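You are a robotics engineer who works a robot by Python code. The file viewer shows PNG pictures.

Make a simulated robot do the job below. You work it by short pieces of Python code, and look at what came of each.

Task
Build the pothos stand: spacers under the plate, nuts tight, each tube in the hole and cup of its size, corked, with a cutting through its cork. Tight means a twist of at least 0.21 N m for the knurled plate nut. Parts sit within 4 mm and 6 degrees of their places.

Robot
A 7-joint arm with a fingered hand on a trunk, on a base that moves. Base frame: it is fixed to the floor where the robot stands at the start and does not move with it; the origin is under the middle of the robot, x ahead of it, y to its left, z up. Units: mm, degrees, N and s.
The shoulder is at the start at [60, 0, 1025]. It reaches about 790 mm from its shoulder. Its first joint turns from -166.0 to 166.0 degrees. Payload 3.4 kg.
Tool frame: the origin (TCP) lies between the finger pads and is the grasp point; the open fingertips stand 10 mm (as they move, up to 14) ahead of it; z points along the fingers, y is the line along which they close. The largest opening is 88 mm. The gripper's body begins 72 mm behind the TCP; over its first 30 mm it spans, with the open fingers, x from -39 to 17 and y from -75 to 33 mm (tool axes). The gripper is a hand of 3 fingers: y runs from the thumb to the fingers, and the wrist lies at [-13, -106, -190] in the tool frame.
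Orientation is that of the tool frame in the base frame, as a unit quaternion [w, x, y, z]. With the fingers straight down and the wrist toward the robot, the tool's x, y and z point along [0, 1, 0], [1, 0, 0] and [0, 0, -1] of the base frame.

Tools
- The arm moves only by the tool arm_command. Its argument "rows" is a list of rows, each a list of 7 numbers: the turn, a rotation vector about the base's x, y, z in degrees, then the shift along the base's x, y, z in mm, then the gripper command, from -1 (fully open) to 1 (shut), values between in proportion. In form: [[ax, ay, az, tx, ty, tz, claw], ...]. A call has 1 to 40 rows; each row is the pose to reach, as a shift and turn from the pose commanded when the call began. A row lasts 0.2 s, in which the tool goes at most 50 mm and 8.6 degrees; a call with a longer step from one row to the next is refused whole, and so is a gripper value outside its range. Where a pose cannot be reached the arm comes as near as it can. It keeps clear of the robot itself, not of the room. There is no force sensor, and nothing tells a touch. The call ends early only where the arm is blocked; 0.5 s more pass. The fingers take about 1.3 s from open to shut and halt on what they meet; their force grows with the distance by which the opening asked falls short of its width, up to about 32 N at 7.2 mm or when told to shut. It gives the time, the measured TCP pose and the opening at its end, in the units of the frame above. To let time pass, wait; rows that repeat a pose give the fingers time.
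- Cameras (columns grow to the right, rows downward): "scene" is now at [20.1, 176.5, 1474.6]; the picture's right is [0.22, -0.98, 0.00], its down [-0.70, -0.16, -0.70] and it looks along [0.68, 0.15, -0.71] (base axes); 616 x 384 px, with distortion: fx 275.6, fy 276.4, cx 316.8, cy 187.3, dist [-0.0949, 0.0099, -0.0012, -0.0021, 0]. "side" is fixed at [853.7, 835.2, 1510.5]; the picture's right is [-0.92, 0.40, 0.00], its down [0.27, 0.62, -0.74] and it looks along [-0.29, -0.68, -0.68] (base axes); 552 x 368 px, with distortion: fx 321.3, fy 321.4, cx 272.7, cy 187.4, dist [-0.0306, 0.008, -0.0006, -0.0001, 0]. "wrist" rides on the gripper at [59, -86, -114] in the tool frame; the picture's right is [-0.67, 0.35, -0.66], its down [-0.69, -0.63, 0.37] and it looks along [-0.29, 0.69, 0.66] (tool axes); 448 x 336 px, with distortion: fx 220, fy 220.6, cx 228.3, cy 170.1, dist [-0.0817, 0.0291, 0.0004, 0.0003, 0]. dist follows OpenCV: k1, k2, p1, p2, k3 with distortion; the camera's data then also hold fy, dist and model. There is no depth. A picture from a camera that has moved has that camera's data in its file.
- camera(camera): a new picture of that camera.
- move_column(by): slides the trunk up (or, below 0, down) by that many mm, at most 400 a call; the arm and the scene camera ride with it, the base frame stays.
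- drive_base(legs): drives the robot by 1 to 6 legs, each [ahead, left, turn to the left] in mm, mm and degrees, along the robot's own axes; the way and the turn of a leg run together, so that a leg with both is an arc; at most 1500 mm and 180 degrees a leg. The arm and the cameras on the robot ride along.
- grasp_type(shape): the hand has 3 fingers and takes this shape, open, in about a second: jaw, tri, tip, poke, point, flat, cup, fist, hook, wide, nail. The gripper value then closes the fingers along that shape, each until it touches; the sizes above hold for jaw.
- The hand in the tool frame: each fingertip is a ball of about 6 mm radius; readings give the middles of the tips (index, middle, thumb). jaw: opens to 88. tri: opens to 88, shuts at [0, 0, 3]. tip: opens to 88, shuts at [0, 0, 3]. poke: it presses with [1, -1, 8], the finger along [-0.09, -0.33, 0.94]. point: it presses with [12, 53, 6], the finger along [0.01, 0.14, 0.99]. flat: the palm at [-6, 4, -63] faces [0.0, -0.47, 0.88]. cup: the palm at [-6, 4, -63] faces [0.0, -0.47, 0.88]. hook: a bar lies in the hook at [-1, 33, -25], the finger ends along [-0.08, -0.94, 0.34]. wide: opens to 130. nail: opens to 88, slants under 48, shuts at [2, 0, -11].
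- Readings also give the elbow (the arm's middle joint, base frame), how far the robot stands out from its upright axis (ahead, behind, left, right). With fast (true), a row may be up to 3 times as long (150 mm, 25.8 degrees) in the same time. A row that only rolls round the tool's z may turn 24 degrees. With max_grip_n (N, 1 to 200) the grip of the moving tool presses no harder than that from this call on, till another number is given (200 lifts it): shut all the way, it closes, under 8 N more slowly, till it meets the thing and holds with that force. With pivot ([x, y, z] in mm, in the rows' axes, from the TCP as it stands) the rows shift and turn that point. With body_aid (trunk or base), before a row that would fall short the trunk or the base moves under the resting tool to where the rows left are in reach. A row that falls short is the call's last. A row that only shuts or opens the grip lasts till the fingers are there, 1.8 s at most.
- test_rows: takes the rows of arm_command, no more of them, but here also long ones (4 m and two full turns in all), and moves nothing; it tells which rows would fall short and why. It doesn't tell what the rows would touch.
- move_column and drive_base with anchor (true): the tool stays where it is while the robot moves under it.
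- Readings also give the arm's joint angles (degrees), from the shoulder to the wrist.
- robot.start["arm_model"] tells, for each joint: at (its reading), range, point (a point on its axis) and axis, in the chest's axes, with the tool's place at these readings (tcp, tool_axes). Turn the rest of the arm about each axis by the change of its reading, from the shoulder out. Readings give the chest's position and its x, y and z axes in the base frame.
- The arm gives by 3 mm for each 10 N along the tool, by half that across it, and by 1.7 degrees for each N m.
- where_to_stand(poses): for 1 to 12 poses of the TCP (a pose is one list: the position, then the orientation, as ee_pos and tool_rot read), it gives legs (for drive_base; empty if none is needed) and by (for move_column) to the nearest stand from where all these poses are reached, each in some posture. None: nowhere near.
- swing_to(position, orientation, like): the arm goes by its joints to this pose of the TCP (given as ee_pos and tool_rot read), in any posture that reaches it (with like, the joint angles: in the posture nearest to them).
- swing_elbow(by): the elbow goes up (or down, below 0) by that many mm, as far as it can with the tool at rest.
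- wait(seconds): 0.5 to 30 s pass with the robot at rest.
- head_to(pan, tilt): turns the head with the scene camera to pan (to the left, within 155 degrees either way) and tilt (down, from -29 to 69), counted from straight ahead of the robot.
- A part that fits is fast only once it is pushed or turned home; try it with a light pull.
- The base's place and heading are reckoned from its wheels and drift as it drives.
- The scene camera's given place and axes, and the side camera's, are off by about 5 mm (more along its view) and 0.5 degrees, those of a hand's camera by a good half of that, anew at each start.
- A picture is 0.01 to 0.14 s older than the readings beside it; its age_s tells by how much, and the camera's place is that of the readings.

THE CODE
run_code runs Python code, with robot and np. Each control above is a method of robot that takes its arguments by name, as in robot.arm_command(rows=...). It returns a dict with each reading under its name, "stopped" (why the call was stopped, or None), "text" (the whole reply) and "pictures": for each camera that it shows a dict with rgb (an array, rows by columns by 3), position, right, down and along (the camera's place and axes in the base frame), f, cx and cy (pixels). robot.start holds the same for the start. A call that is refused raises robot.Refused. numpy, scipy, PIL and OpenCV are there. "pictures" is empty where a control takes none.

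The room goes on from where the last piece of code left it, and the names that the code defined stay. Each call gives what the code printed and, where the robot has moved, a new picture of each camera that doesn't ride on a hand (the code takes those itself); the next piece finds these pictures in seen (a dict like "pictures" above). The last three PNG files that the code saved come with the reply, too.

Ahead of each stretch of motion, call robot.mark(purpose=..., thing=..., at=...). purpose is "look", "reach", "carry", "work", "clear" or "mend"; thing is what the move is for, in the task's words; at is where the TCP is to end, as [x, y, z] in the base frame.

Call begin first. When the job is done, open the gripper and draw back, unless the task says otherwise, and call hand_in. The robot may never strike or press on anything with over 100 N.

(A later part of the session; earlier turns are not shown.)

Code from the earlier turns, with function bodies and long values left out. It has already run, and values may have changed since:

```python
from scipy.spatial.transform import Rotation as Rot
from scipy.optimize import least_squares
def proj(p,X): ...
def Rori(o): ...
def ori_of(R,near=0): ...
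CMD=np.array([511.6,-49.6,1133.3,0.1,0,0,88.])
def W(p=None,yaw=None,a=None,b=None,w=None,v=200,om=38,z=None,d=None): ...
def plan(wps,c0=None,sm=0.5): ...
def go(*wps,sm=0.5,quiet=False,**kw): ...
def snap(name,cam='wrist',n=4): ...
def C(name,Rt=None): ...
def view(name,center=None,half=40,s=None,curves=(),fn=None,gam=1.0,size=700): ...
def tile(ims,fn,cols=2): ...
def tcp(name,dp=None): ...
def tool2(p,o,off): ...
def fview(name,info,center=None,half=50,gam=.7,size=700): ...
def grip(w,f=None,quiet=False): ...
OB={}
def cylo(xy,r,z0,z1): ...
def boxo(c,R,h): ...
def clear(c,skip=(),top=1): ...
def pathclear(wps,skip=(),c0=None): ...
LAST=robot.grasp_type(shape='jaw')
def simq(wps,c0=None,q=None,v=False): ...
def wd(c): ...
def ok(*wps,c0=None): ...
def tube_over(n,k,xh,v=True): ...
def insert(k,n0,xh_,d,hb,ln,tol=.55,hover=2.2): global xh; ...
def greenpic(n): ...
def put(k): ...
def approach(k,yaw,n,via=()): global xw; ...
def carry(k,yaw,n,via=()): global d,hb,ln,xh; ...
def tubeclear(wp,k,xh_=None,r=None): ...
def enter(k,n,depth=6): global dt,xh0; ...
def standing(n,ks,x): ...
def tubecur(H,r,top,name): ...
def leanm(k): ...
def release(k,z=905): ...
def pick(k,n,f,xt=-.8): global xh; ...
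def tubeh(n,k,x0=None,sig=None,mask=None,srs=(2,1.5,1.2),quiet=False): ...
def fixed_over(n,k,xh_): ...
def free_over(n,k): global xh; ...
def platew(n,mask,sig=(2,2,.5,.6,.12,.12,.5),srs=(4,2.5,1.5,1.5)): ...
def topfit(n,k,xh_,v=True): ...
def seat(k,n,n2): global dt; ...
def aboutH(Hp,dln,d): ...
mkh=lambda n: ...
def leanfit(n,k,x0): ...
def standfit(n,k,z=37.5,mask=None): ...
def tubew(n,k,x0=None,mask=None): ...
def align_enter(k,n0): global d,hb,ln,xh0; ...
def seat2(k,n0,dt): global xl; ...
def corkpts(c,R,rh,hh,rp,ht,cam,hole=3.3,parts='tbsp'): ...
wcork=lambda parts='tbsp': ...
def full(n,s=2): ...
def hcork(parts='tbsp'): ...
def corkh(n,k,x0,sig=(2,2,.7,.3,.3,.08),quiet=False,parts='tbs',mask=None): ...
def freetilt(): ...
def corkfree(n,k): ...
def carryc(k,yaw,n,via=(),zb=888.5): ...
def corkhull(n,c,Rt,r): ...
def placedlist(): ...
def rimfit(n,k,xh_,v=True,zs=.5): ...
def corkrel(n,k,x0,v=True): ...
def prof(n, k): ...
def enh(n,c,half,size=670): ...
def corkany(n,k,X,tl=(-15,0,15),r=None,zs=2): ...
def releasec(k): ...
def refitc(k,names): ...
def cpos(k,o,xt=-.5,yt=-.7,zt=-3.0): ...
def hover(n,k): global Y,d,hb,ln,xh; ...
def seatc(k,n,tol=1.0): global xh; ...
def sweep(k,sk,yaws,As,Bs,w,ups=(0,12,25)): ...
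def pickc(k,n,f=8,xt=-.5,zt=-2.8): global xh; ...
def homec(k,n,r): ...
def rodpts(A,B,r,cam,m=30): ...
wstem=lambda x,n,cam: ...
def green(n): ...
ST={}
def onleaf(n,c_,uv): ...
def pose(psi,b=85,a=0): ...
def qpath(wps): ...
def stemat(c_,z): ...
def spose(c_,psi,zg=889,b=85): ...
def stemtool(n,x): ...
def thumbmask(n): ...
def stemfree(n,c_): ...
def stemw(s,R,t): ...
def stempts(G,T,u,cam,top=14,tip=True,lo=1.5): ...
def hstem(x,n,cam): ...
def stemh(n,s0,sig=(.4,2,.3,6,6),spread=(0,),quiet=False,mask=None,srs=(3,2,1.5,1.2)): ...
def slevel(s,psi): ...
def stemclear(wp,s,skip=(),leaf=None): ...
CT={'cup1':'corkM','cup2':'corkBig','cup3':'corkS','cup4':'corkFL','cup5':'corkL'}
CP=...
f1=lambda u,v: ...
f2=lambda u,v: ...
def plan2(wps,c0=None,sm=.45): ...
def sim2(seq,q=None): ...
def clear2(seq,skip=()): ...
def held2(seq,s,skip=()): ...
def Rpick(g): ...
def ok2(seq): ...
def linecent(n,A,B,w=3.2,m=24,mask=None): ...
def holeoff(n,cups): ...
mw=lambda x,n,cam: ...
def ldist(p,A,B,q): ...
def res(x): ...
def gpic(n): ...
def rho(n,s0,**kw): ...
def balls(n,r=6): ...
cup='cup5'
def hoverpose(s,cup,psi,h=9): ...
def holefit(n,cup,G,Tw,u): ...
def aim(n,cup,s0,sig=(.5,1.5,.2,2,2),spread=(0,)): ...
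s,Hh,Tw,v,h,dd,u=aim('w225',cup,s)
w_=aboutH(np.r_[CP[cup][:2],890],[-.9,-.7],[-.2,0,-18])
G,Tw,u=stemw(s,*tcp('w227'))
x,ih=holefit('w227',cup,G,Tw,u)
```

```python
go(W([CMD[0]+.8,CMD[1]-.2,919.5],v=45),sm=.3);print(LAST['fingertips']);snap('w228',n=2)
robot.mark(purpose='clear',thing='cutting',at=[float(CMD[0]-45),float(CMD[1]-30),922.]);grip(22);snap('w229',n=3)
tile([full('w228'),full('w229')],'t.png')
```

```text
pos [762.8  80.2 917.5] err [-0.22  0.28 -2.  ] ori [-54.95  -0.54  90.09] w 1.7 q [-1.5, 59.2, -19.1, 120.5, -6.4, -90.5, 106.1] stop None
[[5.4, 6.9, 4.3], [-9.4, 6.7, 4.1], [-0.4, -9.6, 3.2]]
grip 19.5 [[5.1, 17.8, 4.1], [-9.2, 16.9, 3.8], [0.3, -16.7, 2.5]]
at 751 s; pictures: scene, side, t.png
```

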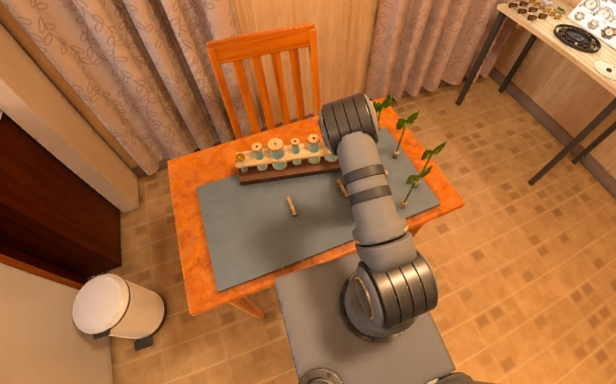

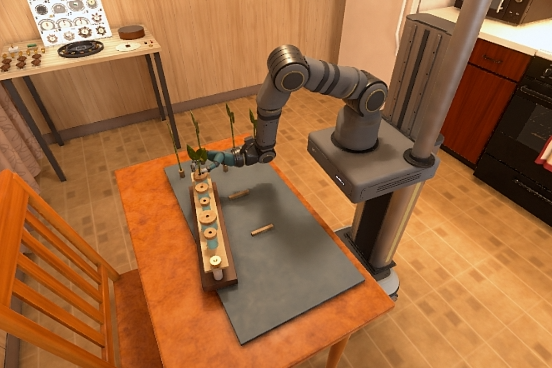

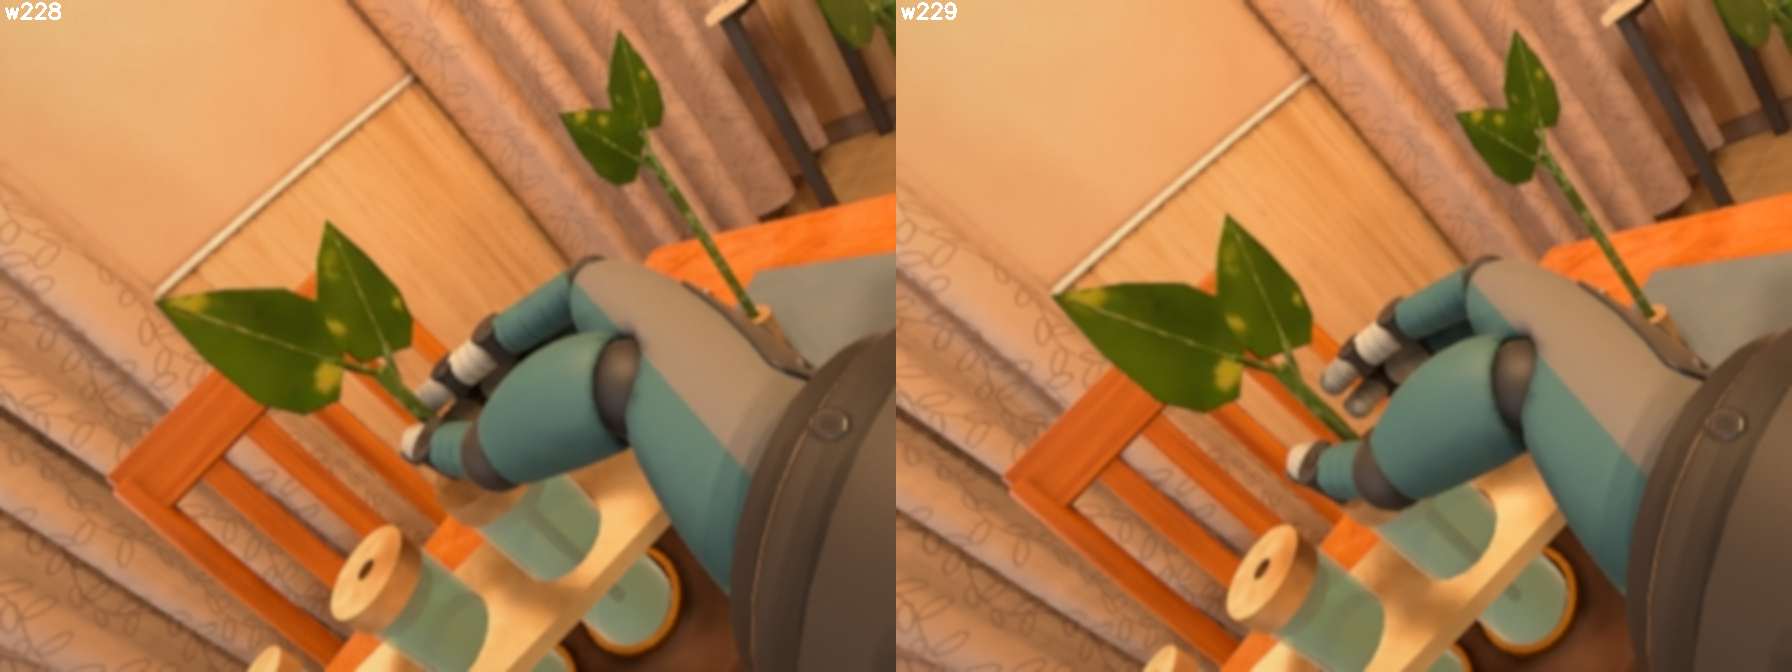

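```python
def placecut(cup,az):
    OB[cup+'s']=cylo(CP[cup],4,894,940);a=np.radians(az);OB[cup+'l']=boxo(np.r_[CP[cup][:2],966],np.array([[np.cos(a),-np.sin(a),0],[np.sin(a),np.cos(a),0],[0,0,1]]),[39,3,32])
R,t=tcp('w229');Gw=t+R@[0,-.8,2.8];best=None
for az in range(100,160,2):
    e=np.array([np.cos(np.radians(az)),np.sin(np.radians(az)),0]);J=Gw+[0,0,21.5];u=proj(C('w229'),np.array([J+31*e+[0,0,59],J-33.5*e+[0,0,49]]));er=np.abs(u-[[(1053-896)/2,296/2],[(1227-896)/2,214/2]]).sum()
    if best is None or er<best[0]:best=(er,az)
print(best);placecut('cup5',best[1])
def stemtri(c_,ns,x0):
    ob={}
    for n in ns:
        q=linecent(n,np.r_[x0[:2]+.08*x0[2:4],798],np.r_[x0[:2]+1.08*x0[2:4],898],w=2.8,m=30);ob[n]=q
    def f(x):return np.concatenate([ldist(C(n),np.r_[x[:2],790],np.r_[x[:2]+1.1*x[2:4],900],q)/.25 for n,q in ob.items() if len(q)]+[(x[:2]-x0[:2])/3,(x[2:4]-x0[2:4])/2])
    r=least_squares(f,x0[:4],loss='soft_l1');return r.x,ob
ST0={'c1':np.array([530.11,-76.28,-.49,2.74]),'c2':np.array([586.44,-151.73,1.81,3.53]),'c3':np.array([648.72,-69.91,-.91,-1.74]),'c4':np.array([716.,-142.16,1.06,1.48]),'c5':np.array([803.16,-97.7,.83,-.13])};ims=[];STT={}
for c_,ns in(('c3',['sc128','sd128']),('c1',['sc216','sd216']),('c2',['sc216','sd216']),('c4',['sc216','sd216']),('c5',['sc216','sd216'])):
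    x,ob=stemtri(c_,ns,ST0[c_]);STT[c_]=x;print(c_,x.round(1),'at grip',(x[:2]+.97*x[2:4]).round(1),'wrist fit',(ST0[c_][:2]+.97*ST0[c_][2:4]).round(1),[len(q) for q in ob.values()])
    ims+=[view(n,np.r_[x[:2],850],20,curves=[np.linspace(np.r_[x[:2],790],np.r_[x[:2]+1.1*x[2:4],900],5)]+list(q),size=400) for n,q in ob.items()]
tile(ims,'t.png',4)
```

```text
(np.float64(25.150420376306897), 132)
c3 [650.1 -69.5  -1.9  -1.3] at grip [648.2 -70.8] wrist fit [647.8 -71.6] [19, 27]
c1 [530.2 -77.7  -0.8  -0. ] at grip [529.4 -77.7] wrist fit [529.6 -73.6] [23, 11]
c2 [ 587.7 -152.4    0.6   -4.1] at grip [ 588.2 -156.3] wrist fit [ 588.2 -148.3] [7, 26]
c4 [ 716.6 -143.4    1.1    0.9] at grip [ 717.7 -142.5] wrist fit [ 717.  -140.7] [19, 26]
c5 [803.3 -98.2   1.5  -1. ] at grip [804.7 -99.2] wrist fit [804.  -97.8] [21, 23]
at 751 s; pictures: t.png
```

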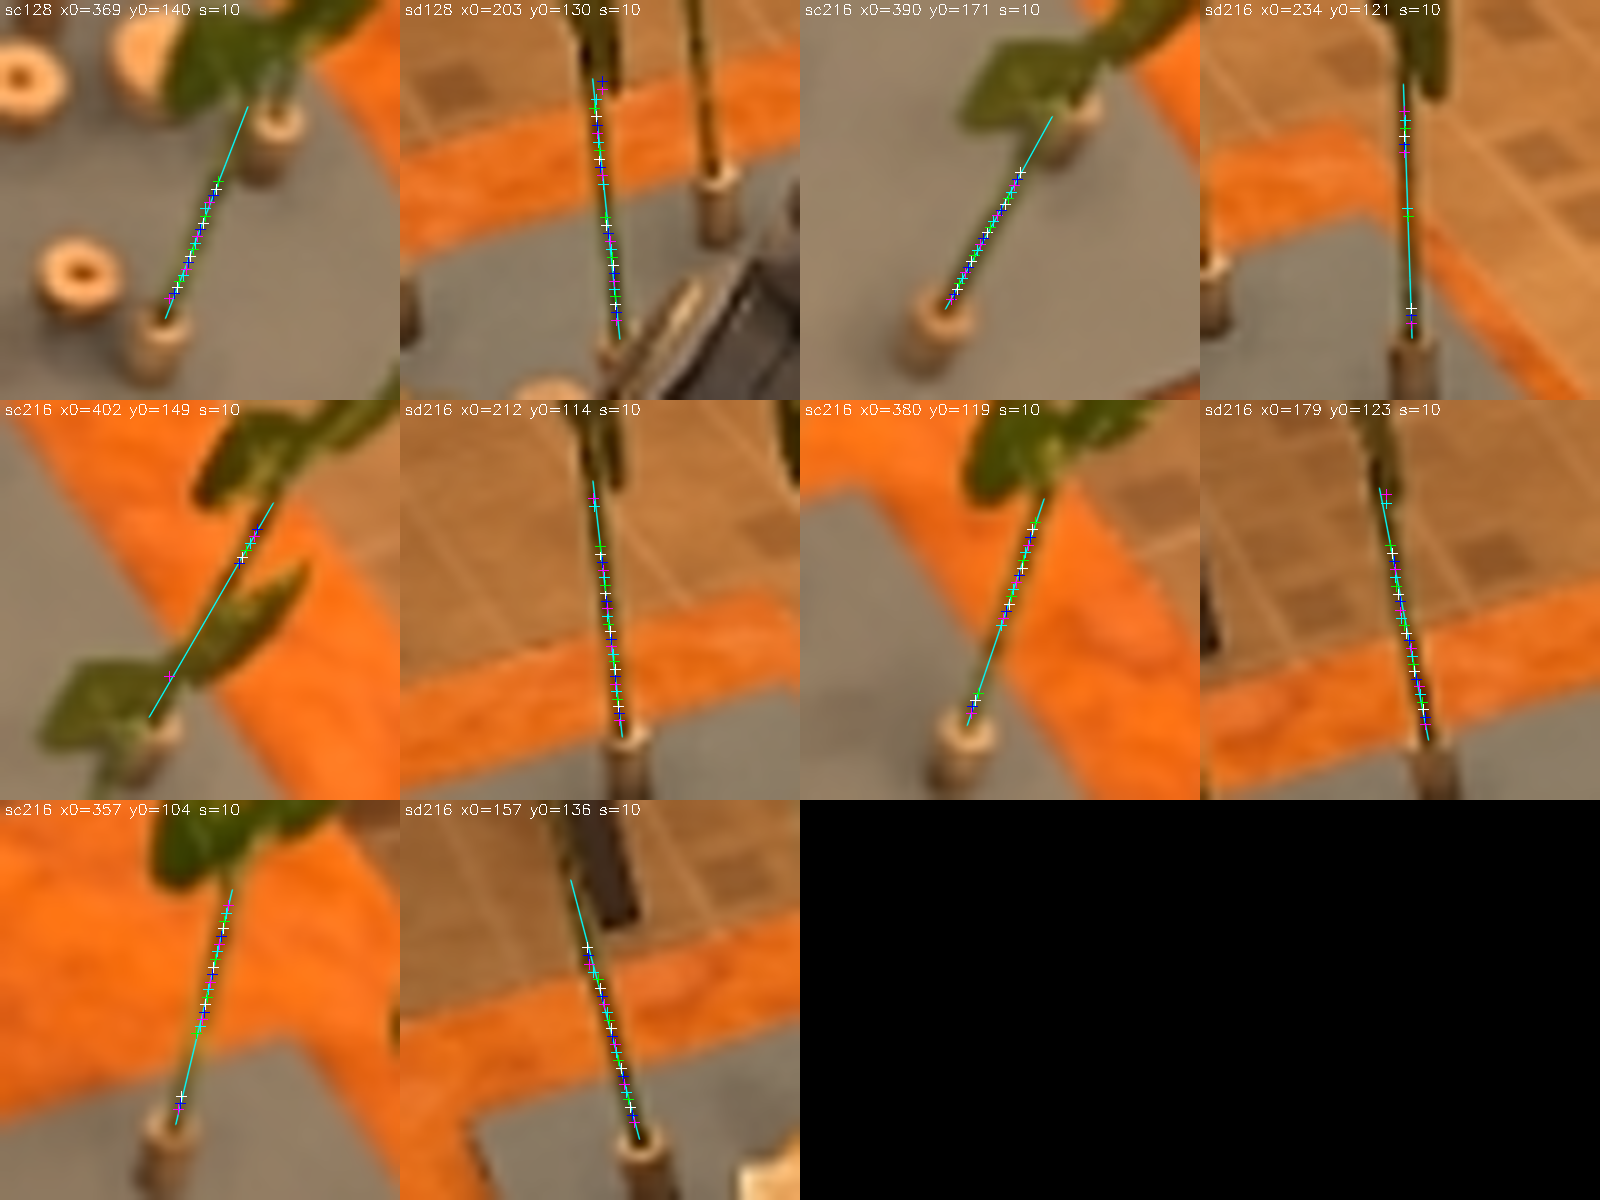

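```python
for c_ in('c1','c2','c4','c5'):
    ST[c_]=np.r_[.7*STT[c_]+.3*ST0[c_],2.6] if c_ in('c4','c5') else np.r_[STT[c_],2.6]
    if c_=='c2':ST[c_][:4]=[587.5,-153.5,.7,-2.7]
    x=ST[c_];OB[c_+'s']=cylo(x[:2]+.8*x[2:4],4,789,910);OB[c_+'l']=boxo(np.r_[x[:2]+1.4*x[2:4],937.5],OB[c_+'l'][2],[39,4,32])
def spose(c_,psi,zg=886.5,b=88.5):
    o=np.array([psi-90,0,b],float);u=np.r_[ST[c_][2:4],100];u/=np.linalg.norm(u);Q=Rot.align_vectors([u],[[0,0,1]])[0].as_matrix();R=Rot.from_rotvec(Rot.from_matrix(Q).as_rotvec()*.6).as_matrix()@Rori(o);o=ori_of(R,o[0])
    return tool2(stemat(c_,zg),o,[0,.4,3.4])-[0,-.7,-1.6],o
def colclear(cup,psi,back=50):
    o=[psi-90,0,89];p=tool2(np.r_[CP[cup][:2],917],o,[0,-.8,2.8]);zt=Rori(o)[:,2]
    return min([clear(np.r_[p+[0,0,u],o,6],(cup+'s',cup+'l',CT[cup]+'in')) for u in range(0,115,8)]+[clear(np.r_[p-zt*u,o,22],(cup+'s',cup+'l',CT[cup]+'in')) for u in range(0,back+1,10)]),round(wd(np.r_[p,o]))
for c_,ps in(('c4',(-45,-35,-25)),('c5',(-25,-18,-10)),('c1',(-95,-85,-75,-65)),('c2',(-95,-85,-75,-65))):
    for psi in ps:
        p,o=spose(c_,psi);zt=Rori(o)[:,2];print(c_,psi,min(clear(np.r_[p-zt*u,o,20],(c_+'s',c_+'l')+{'c5':('c4s','c4l'),'c2':('c1s','c1l','c4s','c4l'),'c1':('c4s','c4l')}.get(c_,())) for u in(0,20,40,60)),round(wd(np.r_[p,o])))
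print('cup1',[(psi,colclear('cup1',psi)) for psi in(-5,5,15)]);placecut('cup1',135)
print('cup2',[(psi,colclear('cup2',psi)) for psi in(0,10,20)]);placecut('cup2',128)
print('cup4',[(psi,colclear('cup4',psi)) for psi in(-30,-35,-40,-45)]);placecut('cup4',140)
print('cup3',[(psi,colclear('cup3',psi)) for psi in(-20,-25,-30,-35,-40)])
for cu in('cup1','cup2','cup4'):OB.pop(cu+'s');OB.pop(cu+'l')
```

```text
c4 -45 (29.8, 'plate', 12) 444
c4 -35 (18.3, 'c2l', 0) 417
c4 -25 (0.9, 'c2l', 0) 396
c5 -25 (-1.6, 'nutB', 12) 457
c5 -18 (6.4, 'plate', 12) 442
c5 -10 (20.1, 'plate', 12) 430
c1 -95 (41.9, 'plate', 14) 435
c1 -85 (51.1, 'c2l', 6) 404
c1 -75 (50.5, 'shelf', 10) 373
c1 -65 (36.1, 'shelf', 10) 343
c2 -95 (-21.8, 'corkLin', 14) 500
c2 -85 (14.0, 'plate', 14) 466
c2 -75 (47.4, 'plate', 14) 432
c2 -65 (64.2, 'rest2', 14) 399
cup1 [(-5, ((7.5, 'corkBigin', 4), 470)), (5, ((3.7, 'corkBigin', 3), 438)), (15, ((3.0, 'corkBigin', 3), 410))]
cup2 [(0, ((12.2, 'corkSin', 4), 418)), (10, ((6.0, 'corkSin', 3), 391)), (20, ((3.2, 'corkSin', 3), 369))]
cup4 [(-30, ((4.7, 'cup5l', 4), 455)), (-35, ((7.7, 'cup5l', 4), 472)), (-40, ((4.1, 'cup2l', 15), 490)), (-45, ((-7.2, 'cup2l', 15), 507))]
cup3 [(-20, ((1.0, 'cup4l', 4), 449)), (-25, ((4.4, 'cup4l', 4), 466)), (-30, ((7.8, 'cup4l', 4), 484)), (-35, ((11.0, 'cup4l', 4), 502)), (-40, ((3.5, 'cup1l', 15), 519))]
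at 751 s; pictures: none, as the robot has not moved
```

```python
def reachs(c_,psi,via,back=45):
    p,o=spose(c_,psi);zt=Rori(o)[:,2];wp=list(via)+[W(p-back*zt,*o,w=19,v=180),W(p,v=70)]
    cl=pathclear(wp[1:],skip=(c_+'s',c_+'l'),c0=plan(wp[:1])[-1]);c2=pathclear(wp,skip=[k for k in OB if k!=c_+'l']);print(cl,c2,simq(wp))
    if cl[0][0]<7 or c2[0][0]<1.5 or not ok(*wp):raise RuntimeError('path')
    robot.mark(purpose='reach',thing='cutting',at=p.tolist());go(*wp,sm=.45)
def lookstem(n,c_):
    snap(n,n=3);x,g,u,ii=stemfree(n,c_);R,t=tcp(n);g0,_=stemtool(n,ST[c_]);r=.8*g[1]-.6*g[2]
    dep=.5*(.6*g[1]+.8*g[2]-3.0)+.5*(.6*g0[1]+.8*g0[2]-2.0);yz=np.array([.8*r+.6*dep,-.6*r+.8*dep]);print('prior',g0.round(1),'rho %.1f'%r,'estimate y,z',yz.round(1));return yz,ii
c_='c4';z5=Rori(CMD[3:6])[:,2]
reachs(c_,-38,[W(d=-42*z5+[0,0,2],v=90),W([690,-20,900],yaw=-100,v=180)])
yz,ii=lookstem('w230',c_);snap('sc230','scene');snap('sd230','side');cv=[np.linspace(stemat(c_,790),stemat(c_,908),30)]
tile([fview('w230',ii,[245,240],75),full('w230'),view('sc230',CMD[:3],16,curves=balls('sc230')+cv),view('sd230',CMD[:3],16,curves=balls('sd230')+cv)],'t.png')
```

```text
((21.0, 'corkLin', 5), array([728.,  55., 921., -56.,  -0.,  90.,  22.])) ((6.9, 'c4l', 2), array([ 715., -139.,  888., -128.,   -1.,   88.,   19.])) (array([ 14.,  66.,  -1.,  99.,  61., -81.,  76.]), 43, np.float64(0.0))
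pos [ 713.4 -140.2  885.6] err [-1.68 -1.32 -2.59] ori [-128.12   -0.56   88.39] w 17.4 q [14.5, 66.2, -0.5, 98.7, 61.3, -81.3, 75.5] stop None
w230 holder [ 717.1 -147.1  789.7] stem [ 717.1 -145.     1.1    0.9    2.6] score 26/27 in tool [0.  0.1 5.9] dir [-0.2 -1.4]
prior [ 0.  -1.1  4.1] rho -3.4 estimate y,z [-2.  3.]
at 754 s; pictures: scene, side, t.png
```

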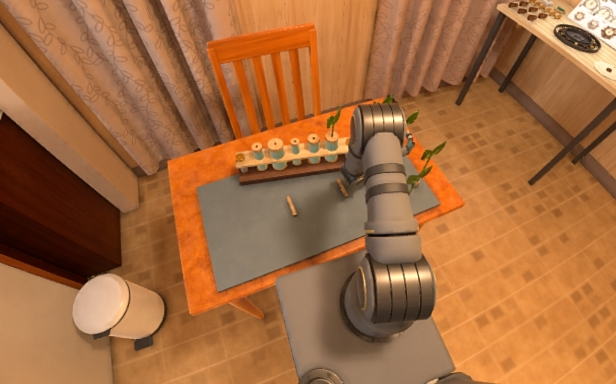

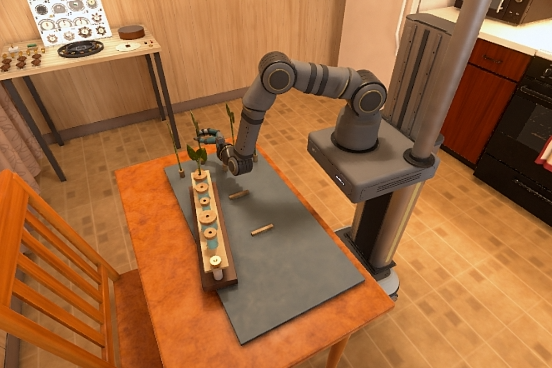

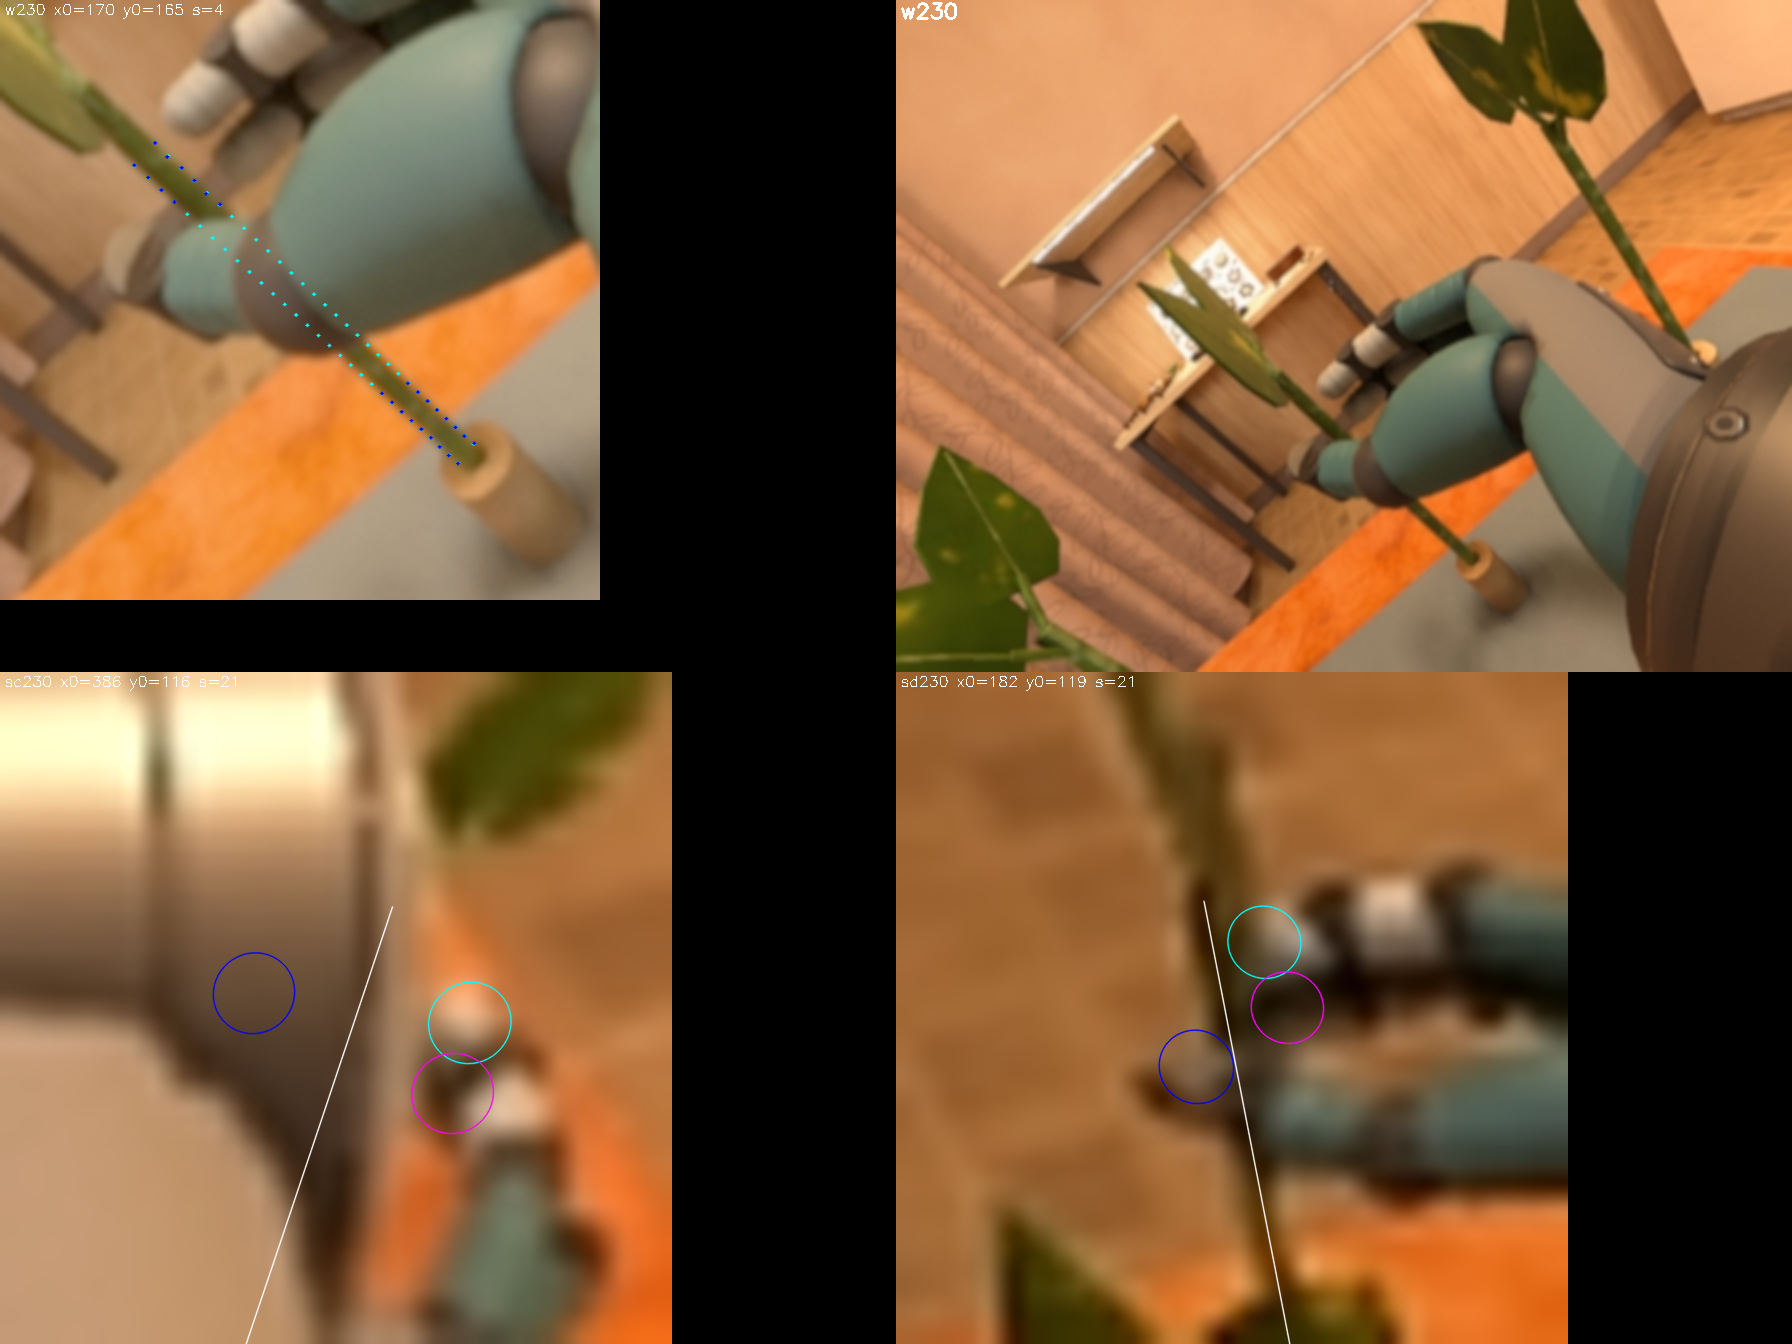

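```python
def pinch(n,c_):
    for i in range(3):
        grip(2.5,4);snap(n,n=3);x,g,u,ii=stemfree(n,c_);r=.8*g[1]-.6*g[2];ft=np.array(LAST['fingertips']);yc=(ft[2,1]+.64*ft[0,1]+.36*ft[1,1])/2;yc=.5*yc-.3;z=(.8*yc-r)/.6;print('rho %.1f y %.1f -> z %.1f'%(r,yc,z))
        if abs(z-2.8)<1.5:return np.array([yc,z]),u,ii
        if i==2:raise RuntimeError('depth')
        grip(15,quiet=True);go(W(d=Rori(CMD[3:6])@[0,0,z-2.8],v=15),sm=.2,quiet=True)
def draw(n,c_,cup,yz,u):
    tx=-(LAST['ee_pos'][2]-762.0);robot.mark(purpose='carry',thing='cutting',at=[float(CP[cup][0]),float(CP[cup][1]),918.])
    uw=Rori(CMD[3:6])@u;go(W(d=uw/uw[2]*40,v=50),sm=.3);print(LAST['fingertips']);snap(n,n=3)
    for q in 'sl':OB.pop(c_+q,None)
    s0=np.r_[yz,tx,yz+u[1:]/u[0]*tx];ng=gpic(n);s,ii=stemh(ng,s0,sig=(.4,1.5,.2,5,5),spread=(-8,-4,0,4,8),mask=thumbmask(n));s,ii=stemh(n,s,sig=(.4,1.5,.2,2,2),srs=(1.5,1.2));print('rho %.1f'%(.8*s[0]-.6*s[1]));return s,ii
yz,u,ii=pinch('w231',c_);cup='cup1';s,i2=draw('w232',c_,cup,yz,u)
tile([fview('w231',ii,[250,245],75),fview('w232',i2,[250,245],75)],'t.png')
```

```text
grip 3.2 [[4.3, 7.1, 3.3], [-9.1, 7.1, 2.2], [-0.3, -8.3, 2.0]]
w231 holder [ 716.7 -145.1  789.4] stem [ 716.4 -144.2    2.1    1.1    2.6] score 20/21 in tool [ 0.  -0.6  5.6] dir [-0.6 -1. ]
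rho -3.8 y -0.6 -> z 5.5
grip 5.3 [[5.9, 6.7, 3.3], [-8.7, 7.8, 3.2], [0.5, -6.3, 2.4]]
w231 holder [ 717.7 -147.   789.6] stem [ 717.8 -144.8    0.1    0.9    2.6] score 20/21 in tool [0.  2.5 2.3] dir [ 0.2 -1.9]
rho 0.6 y -0.1 -> z -1.2
grip 4.4 [[5.9, 6.8, 3.5], [-8.7, 7.6, 2.9], [0.2, -6.6, 1.5]]
w231 holder [ 716.6 -145.4  789.4] stem [ 716.2 -144.2   -1.8    0.5    2.6] score 20/21 in tool [0.  2.7 2.4] dir [ 1.1 -2.6]
rho 0.7 y -0.2 -> z -1.4
Traceback (most recent call last):
  File "code286", line 13, in <module>
    yz,u,ii=pinch('w231',c_);cup='cup1';s,i2=draw('w232',c_,cup,yz,u)
            ~~~~~^^^^^^^^^^^
  File "code286", line 6, in pinch
    if i==2:raise RuntimeError('depth')
            ^^^^^^^^^^^^^^^^^^^^^^^^^^^
RuntimeError: depth
at 763 s; pictures: scene, side
```

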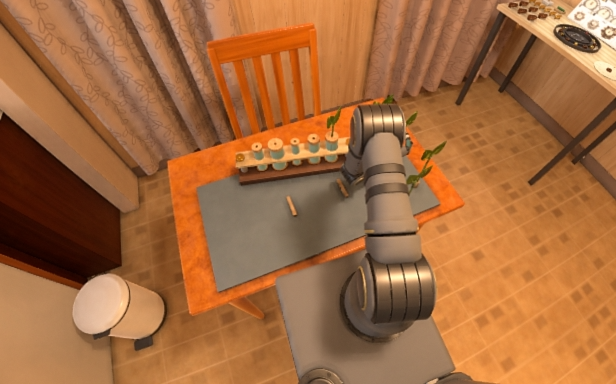

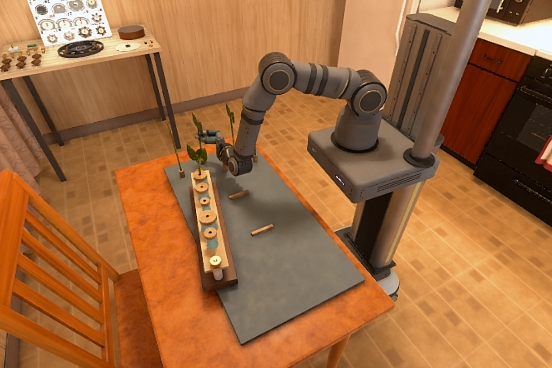

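```python
def rhof(n,c_):
    snap(n,n=3);x,g,u,ii=stemfree(n,c_);r=.8*g[1]-.6*g[2];print('rho %.1f'%r,LAST['fingertips']);return r,u,ii
robot.mark(purpose='reach',thing='cutting',at=CMD[:3].tolist())
grip(17,quiet=True);r,u,ii=rhof('w233',c_)
tile([view('w231',[215,208],32,curves=balls('w231'),gam=.7,size=600),view('w233',[215,208],32,curves=balls('w233'),gam=.7,size=600),full('w231'),full('w233')],'t.png')
```

```text
w233 holder [ 717.1 -146.6  789.6] stem [ 716.5 -144.8   -1.3    0.6    2.6] score 26/28 in tool [0.  4.4 4.6] dir [ 0.7 -2.4]
rho 0.8 [[5.7, 14.0, 2.4], [-9.3, 13.8, 3.1], [-0.3, -14.8, 3.3]]
at 765 s; pictures: scene, side, t.png
```

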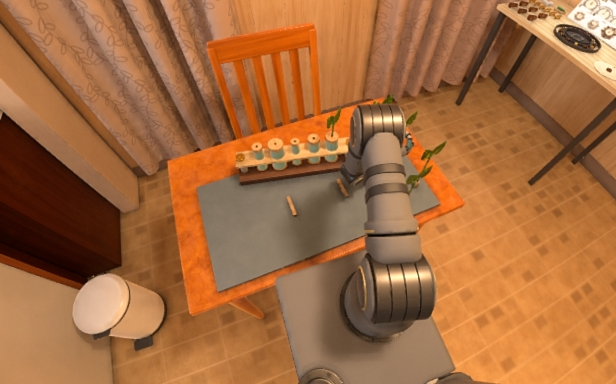

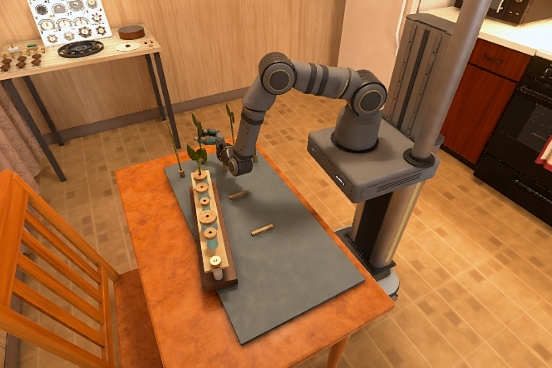

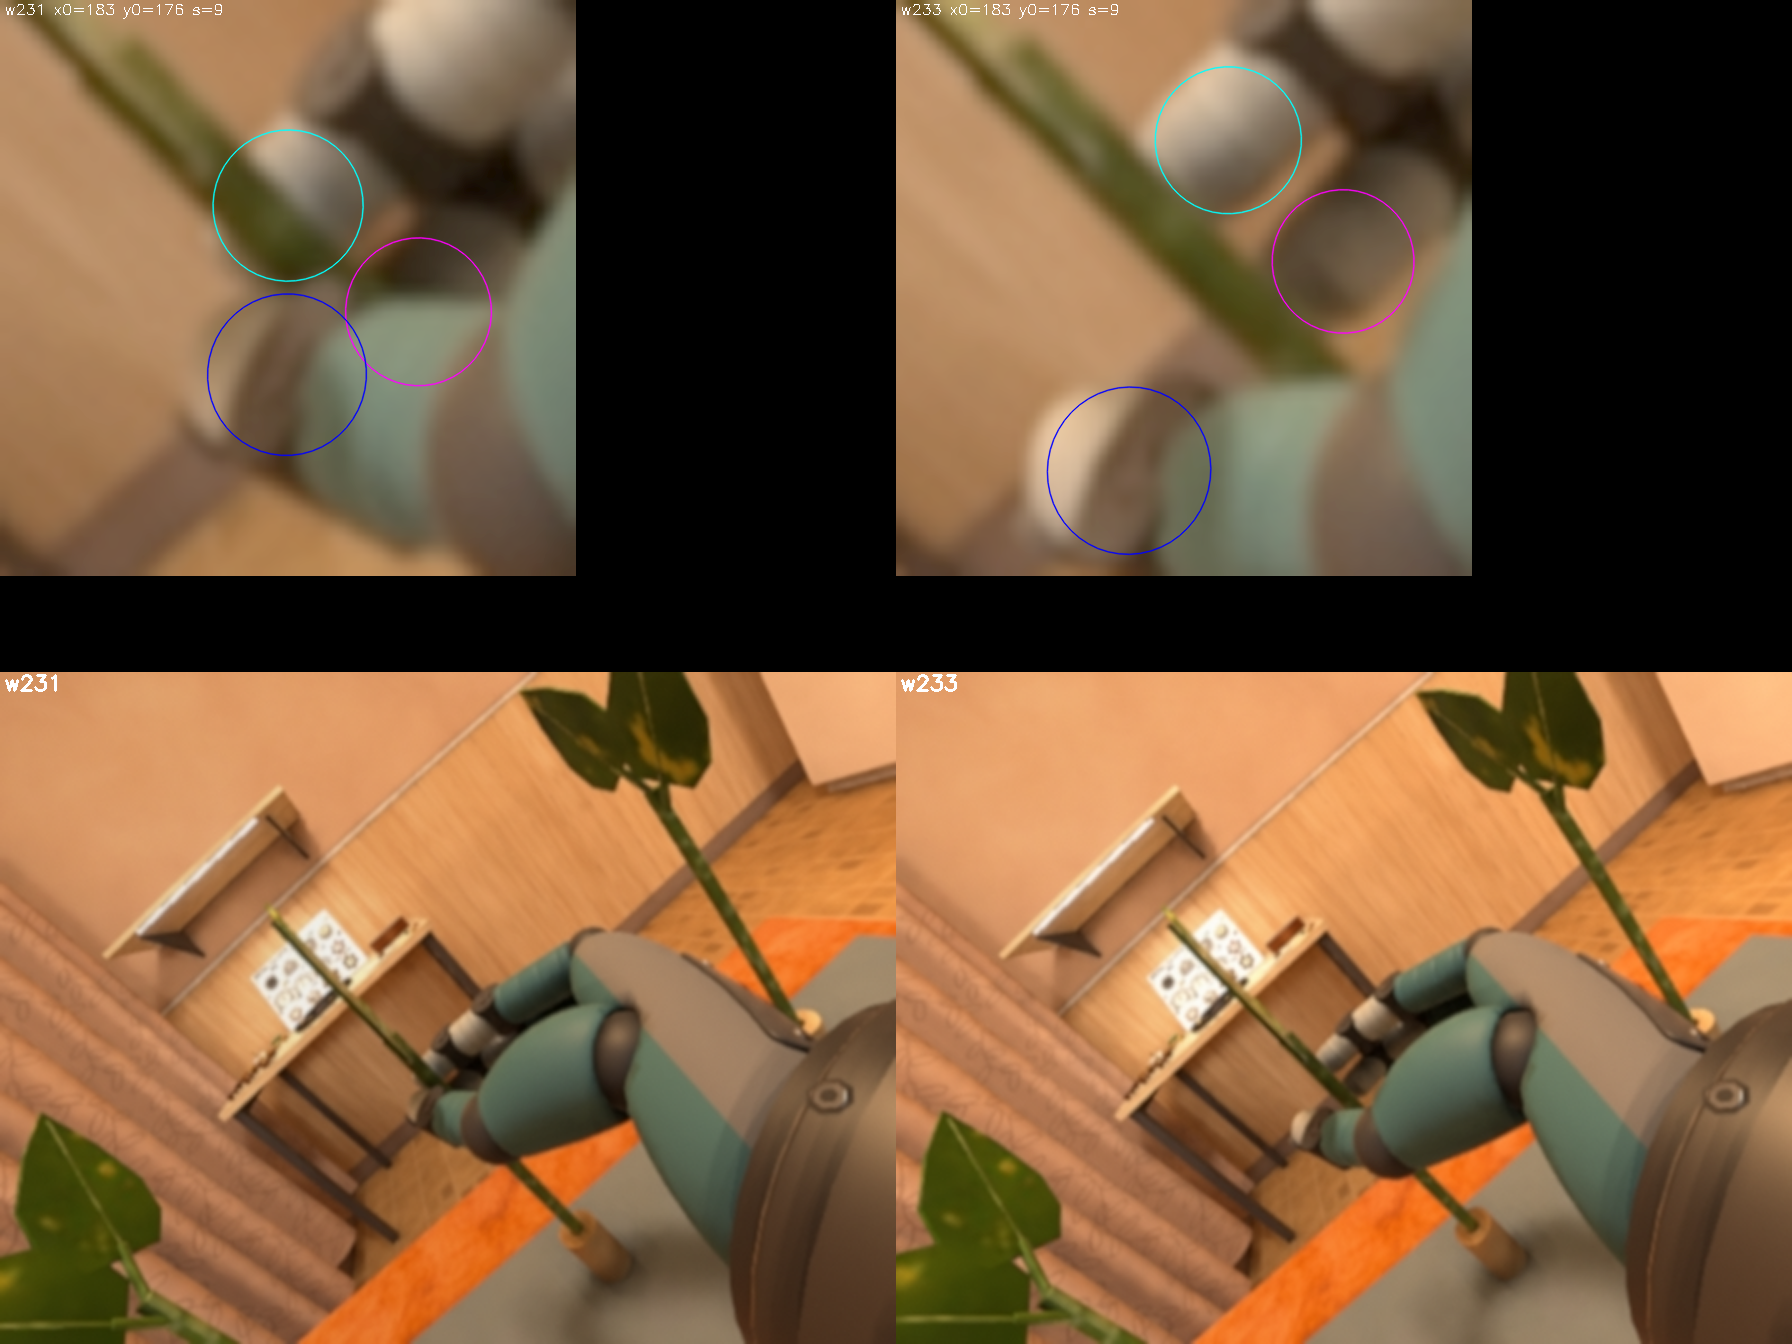

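```python
cup='cup1'
robot.mark(purpose='reach',thing='cutting',at=(CMD[:3]+Rori(CMD[3:6])@[0,0,-4.2]).tolist())
go(W(d=Rori(CMD[3:6])@[0,0,-4.2],v=15),sm=.2)
r,u,ii=rhof('w234',c_)
tile([fview('w234',ii,LAST['ee_pos'],60)],'t.png')
```

```text
pos [ 710.6 -134.9  886.8] err [-0.15  0.6  -1.54] ori [-127.96   -0.55   88.39] w 15.3 q [14.2, 65.8, -0.3, 99.7, 61.5, -81.8, 76.0] stop None
w234 holder [ 717.5 -147.1  789.6] stem [ 716.9 -145.    -1.2    0.8    2.6] score 26/27 in tool [0.  4.3 9.1] dir [ 0.7 -2.4]
rho -2.0 [[5.7, 14.0, 2.4], [-9.3, 13.8, 3.1], [-0.3, -14.8, 3.3]]
at 766 s; pictures: scene, side, t.png
```

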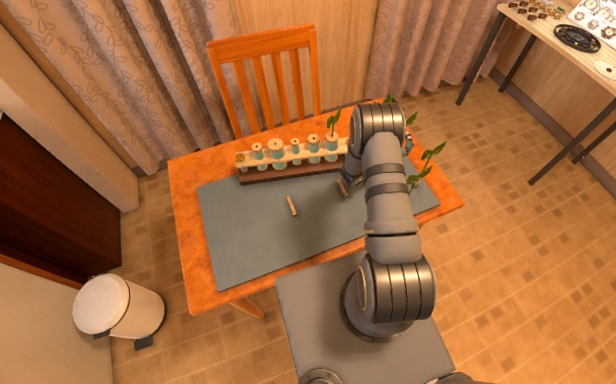

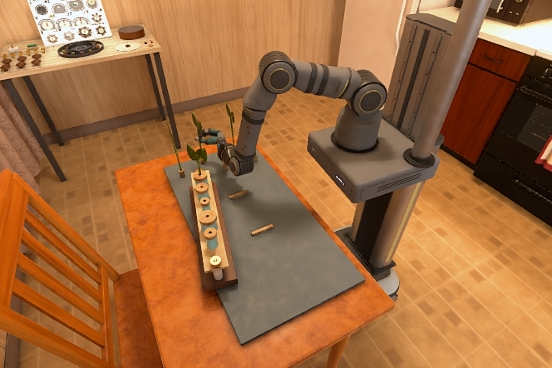

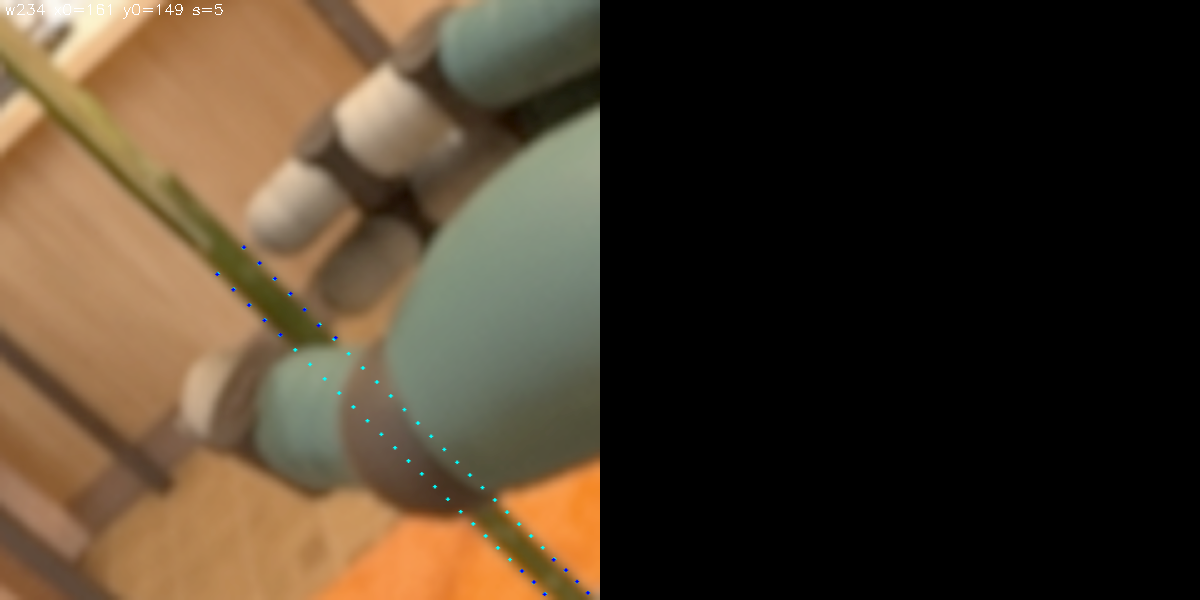

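```python
grip(2.5,4)
r,u,ii=rhof('w235',c_)
ft=np.array(LAST['fingertips']);yc=(ft[2,1]+.64*ft[0,1]+.36*ft[1,1])/2;yc=.5*yc-.3;z=(.8*yc-r)/.6;print(yc,z)
tile([fview('w235',ii,LAST['ee_pos'],60)],'t.png',cols=1)
```

```text
grip 5.4 [[3.7, 7.7, 2.1], [-8.4, 9.5, 2.9], [0.1, -7.6, 2.1]]
w235 holder [ 717.6 -147.3  789.7] stem [ 717.  -145.2   -0.8    0.7    2.6] score 19/19 in tool [0.  4.  9.5] dir [ 0.6 -2.2]
rho -2.5 [[3.7, 7.7, 2.1], [-8.4, 9.5, 2.9], [0.1, -7.6, 2.1]]
-0.11299999999999993 3.968495827280175
at 767 s; pictures: scene, side, t.png
```

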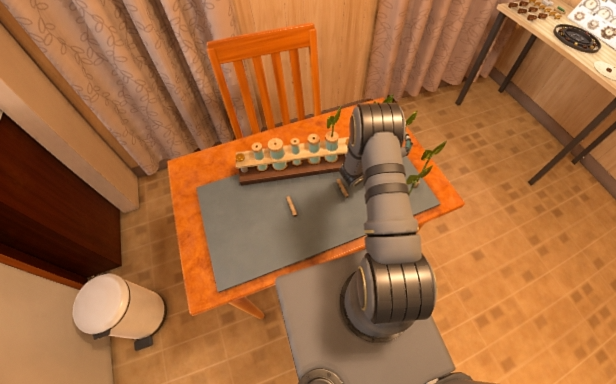

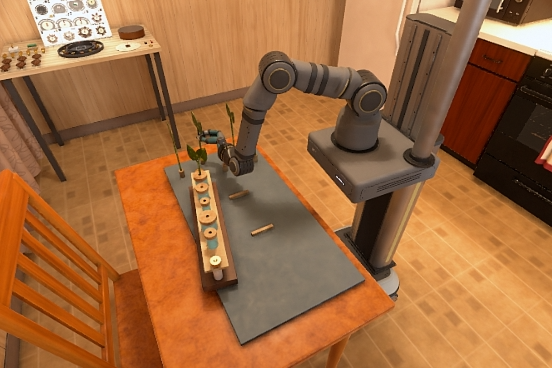

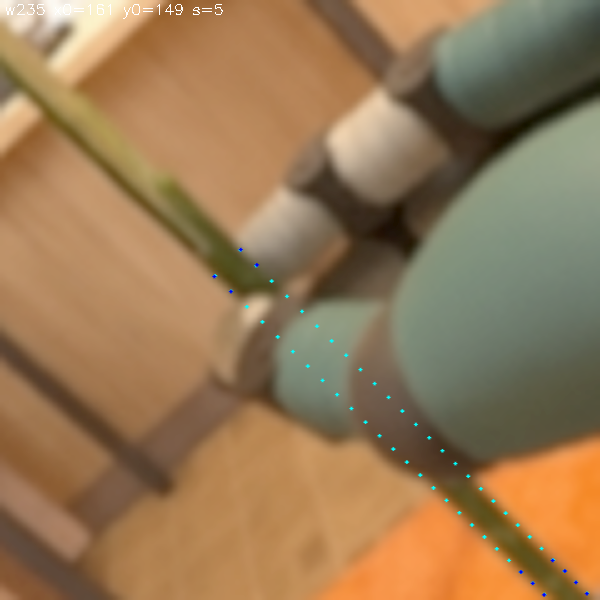

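```python
s,ii=draw('w236',c_,cup,np.array([-0.3,3.7]),u)
R,t=tcp('w236');G,Tw,uw=stemw(s,R,t)
tile([fview('w236',ii,Tw,40),fview('w236',ii,G,40)],'t.png')
for psi in(-15,-12,-8,-5):print(psi,colclear(cup,psi))
```

```text
pos [ 711.6 -135.1  925.5] err [ 1.22  0.18 -2.84] ori [-127.96   -0.61   88.24] w 5.2 q [14.2, 57.8, -0.3, 105.3, 61.9, -80.6, 73.8] stop None
[[4.3, 8.1, 2.4], [-8.4, 9.5, 2.9], [0.1, -7.6, 2.1]]
w236g stem in tool [  -0.3    2.6 -124.8   -5.5    5.3] score 51/61
w236 stem in tool [  -0.3    3.7 -124.8   -6.6    5.8] score 76/83
rho -2.5
-15 ((10.9, 'corkBigin', 4), 504)
-12 ((9.8, 'corkBigin', 4), 494)
-8 ((8.5, 'corkBigin', 4), 480)
-5 ((7.5, 'corkBigin', 4), 470)
at 768 s; pictures: scene, side, t.png
```

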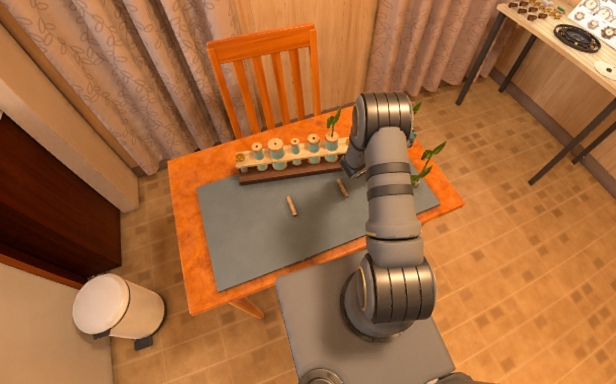

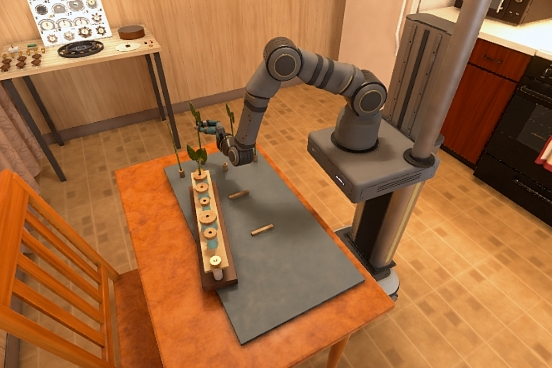

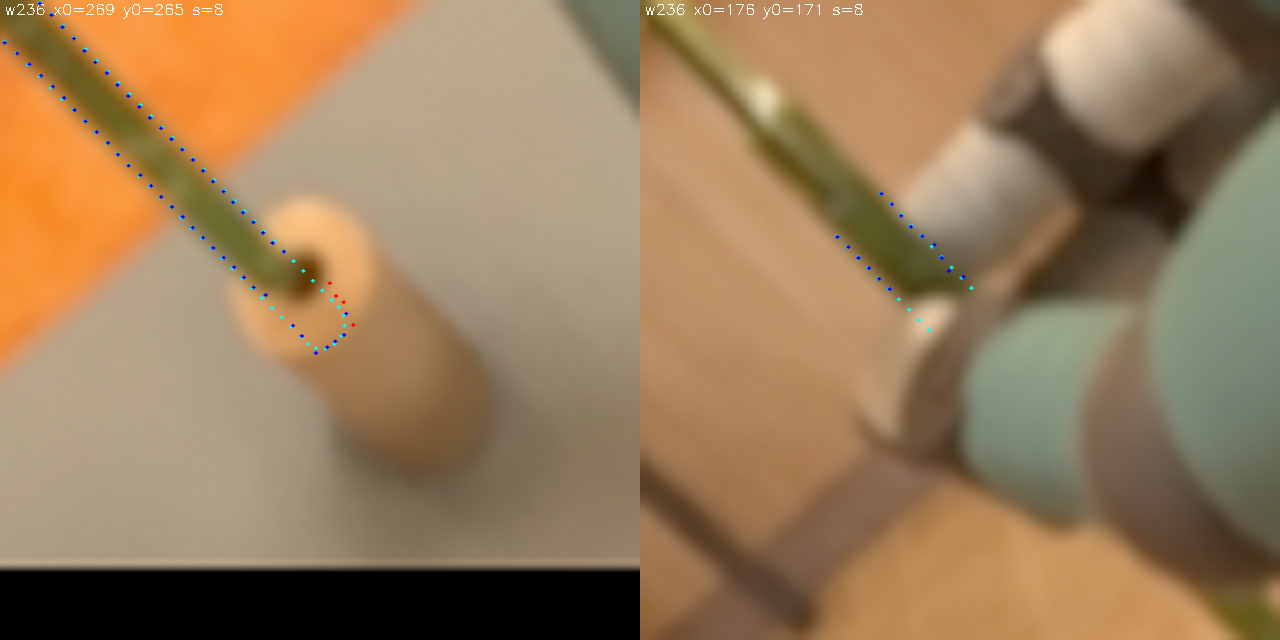

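```python
s1,ii=stemh('w236g',[-.3,3.7,-124.8,0,13],sig=(.4,1.5,.2,5,5),spread=(-4,-2,0,2,4),mask=thumbmask('w236'))
s1,ii=stemh('w236',s1,sig=(.4,1.5,.2,2,2),srs=(1.5,1.2))
R,t=tcp('w236');G,Tw,uw=stemw(s1,R,t);print(G,Tw,np.degrees(uw[:2]))
tile([fview('w236',ii,Tw,25),view('w236g',proj(C('w236'),Tw)[0],25,size=700)],'t.png')
```

```text
w236g stem in tool [  -0.2    2.6 -124.8   -0.4   12.2] score 51/59
w236 stem in tool [  -0.3    3.7 -124.8   -1.1   13.1] score 86/85
[ 714.66 -136.88  925.19] [ 718.81 -140.82  800.17] [-1.9   1.81]
at 768 s; pictures: t.png
```

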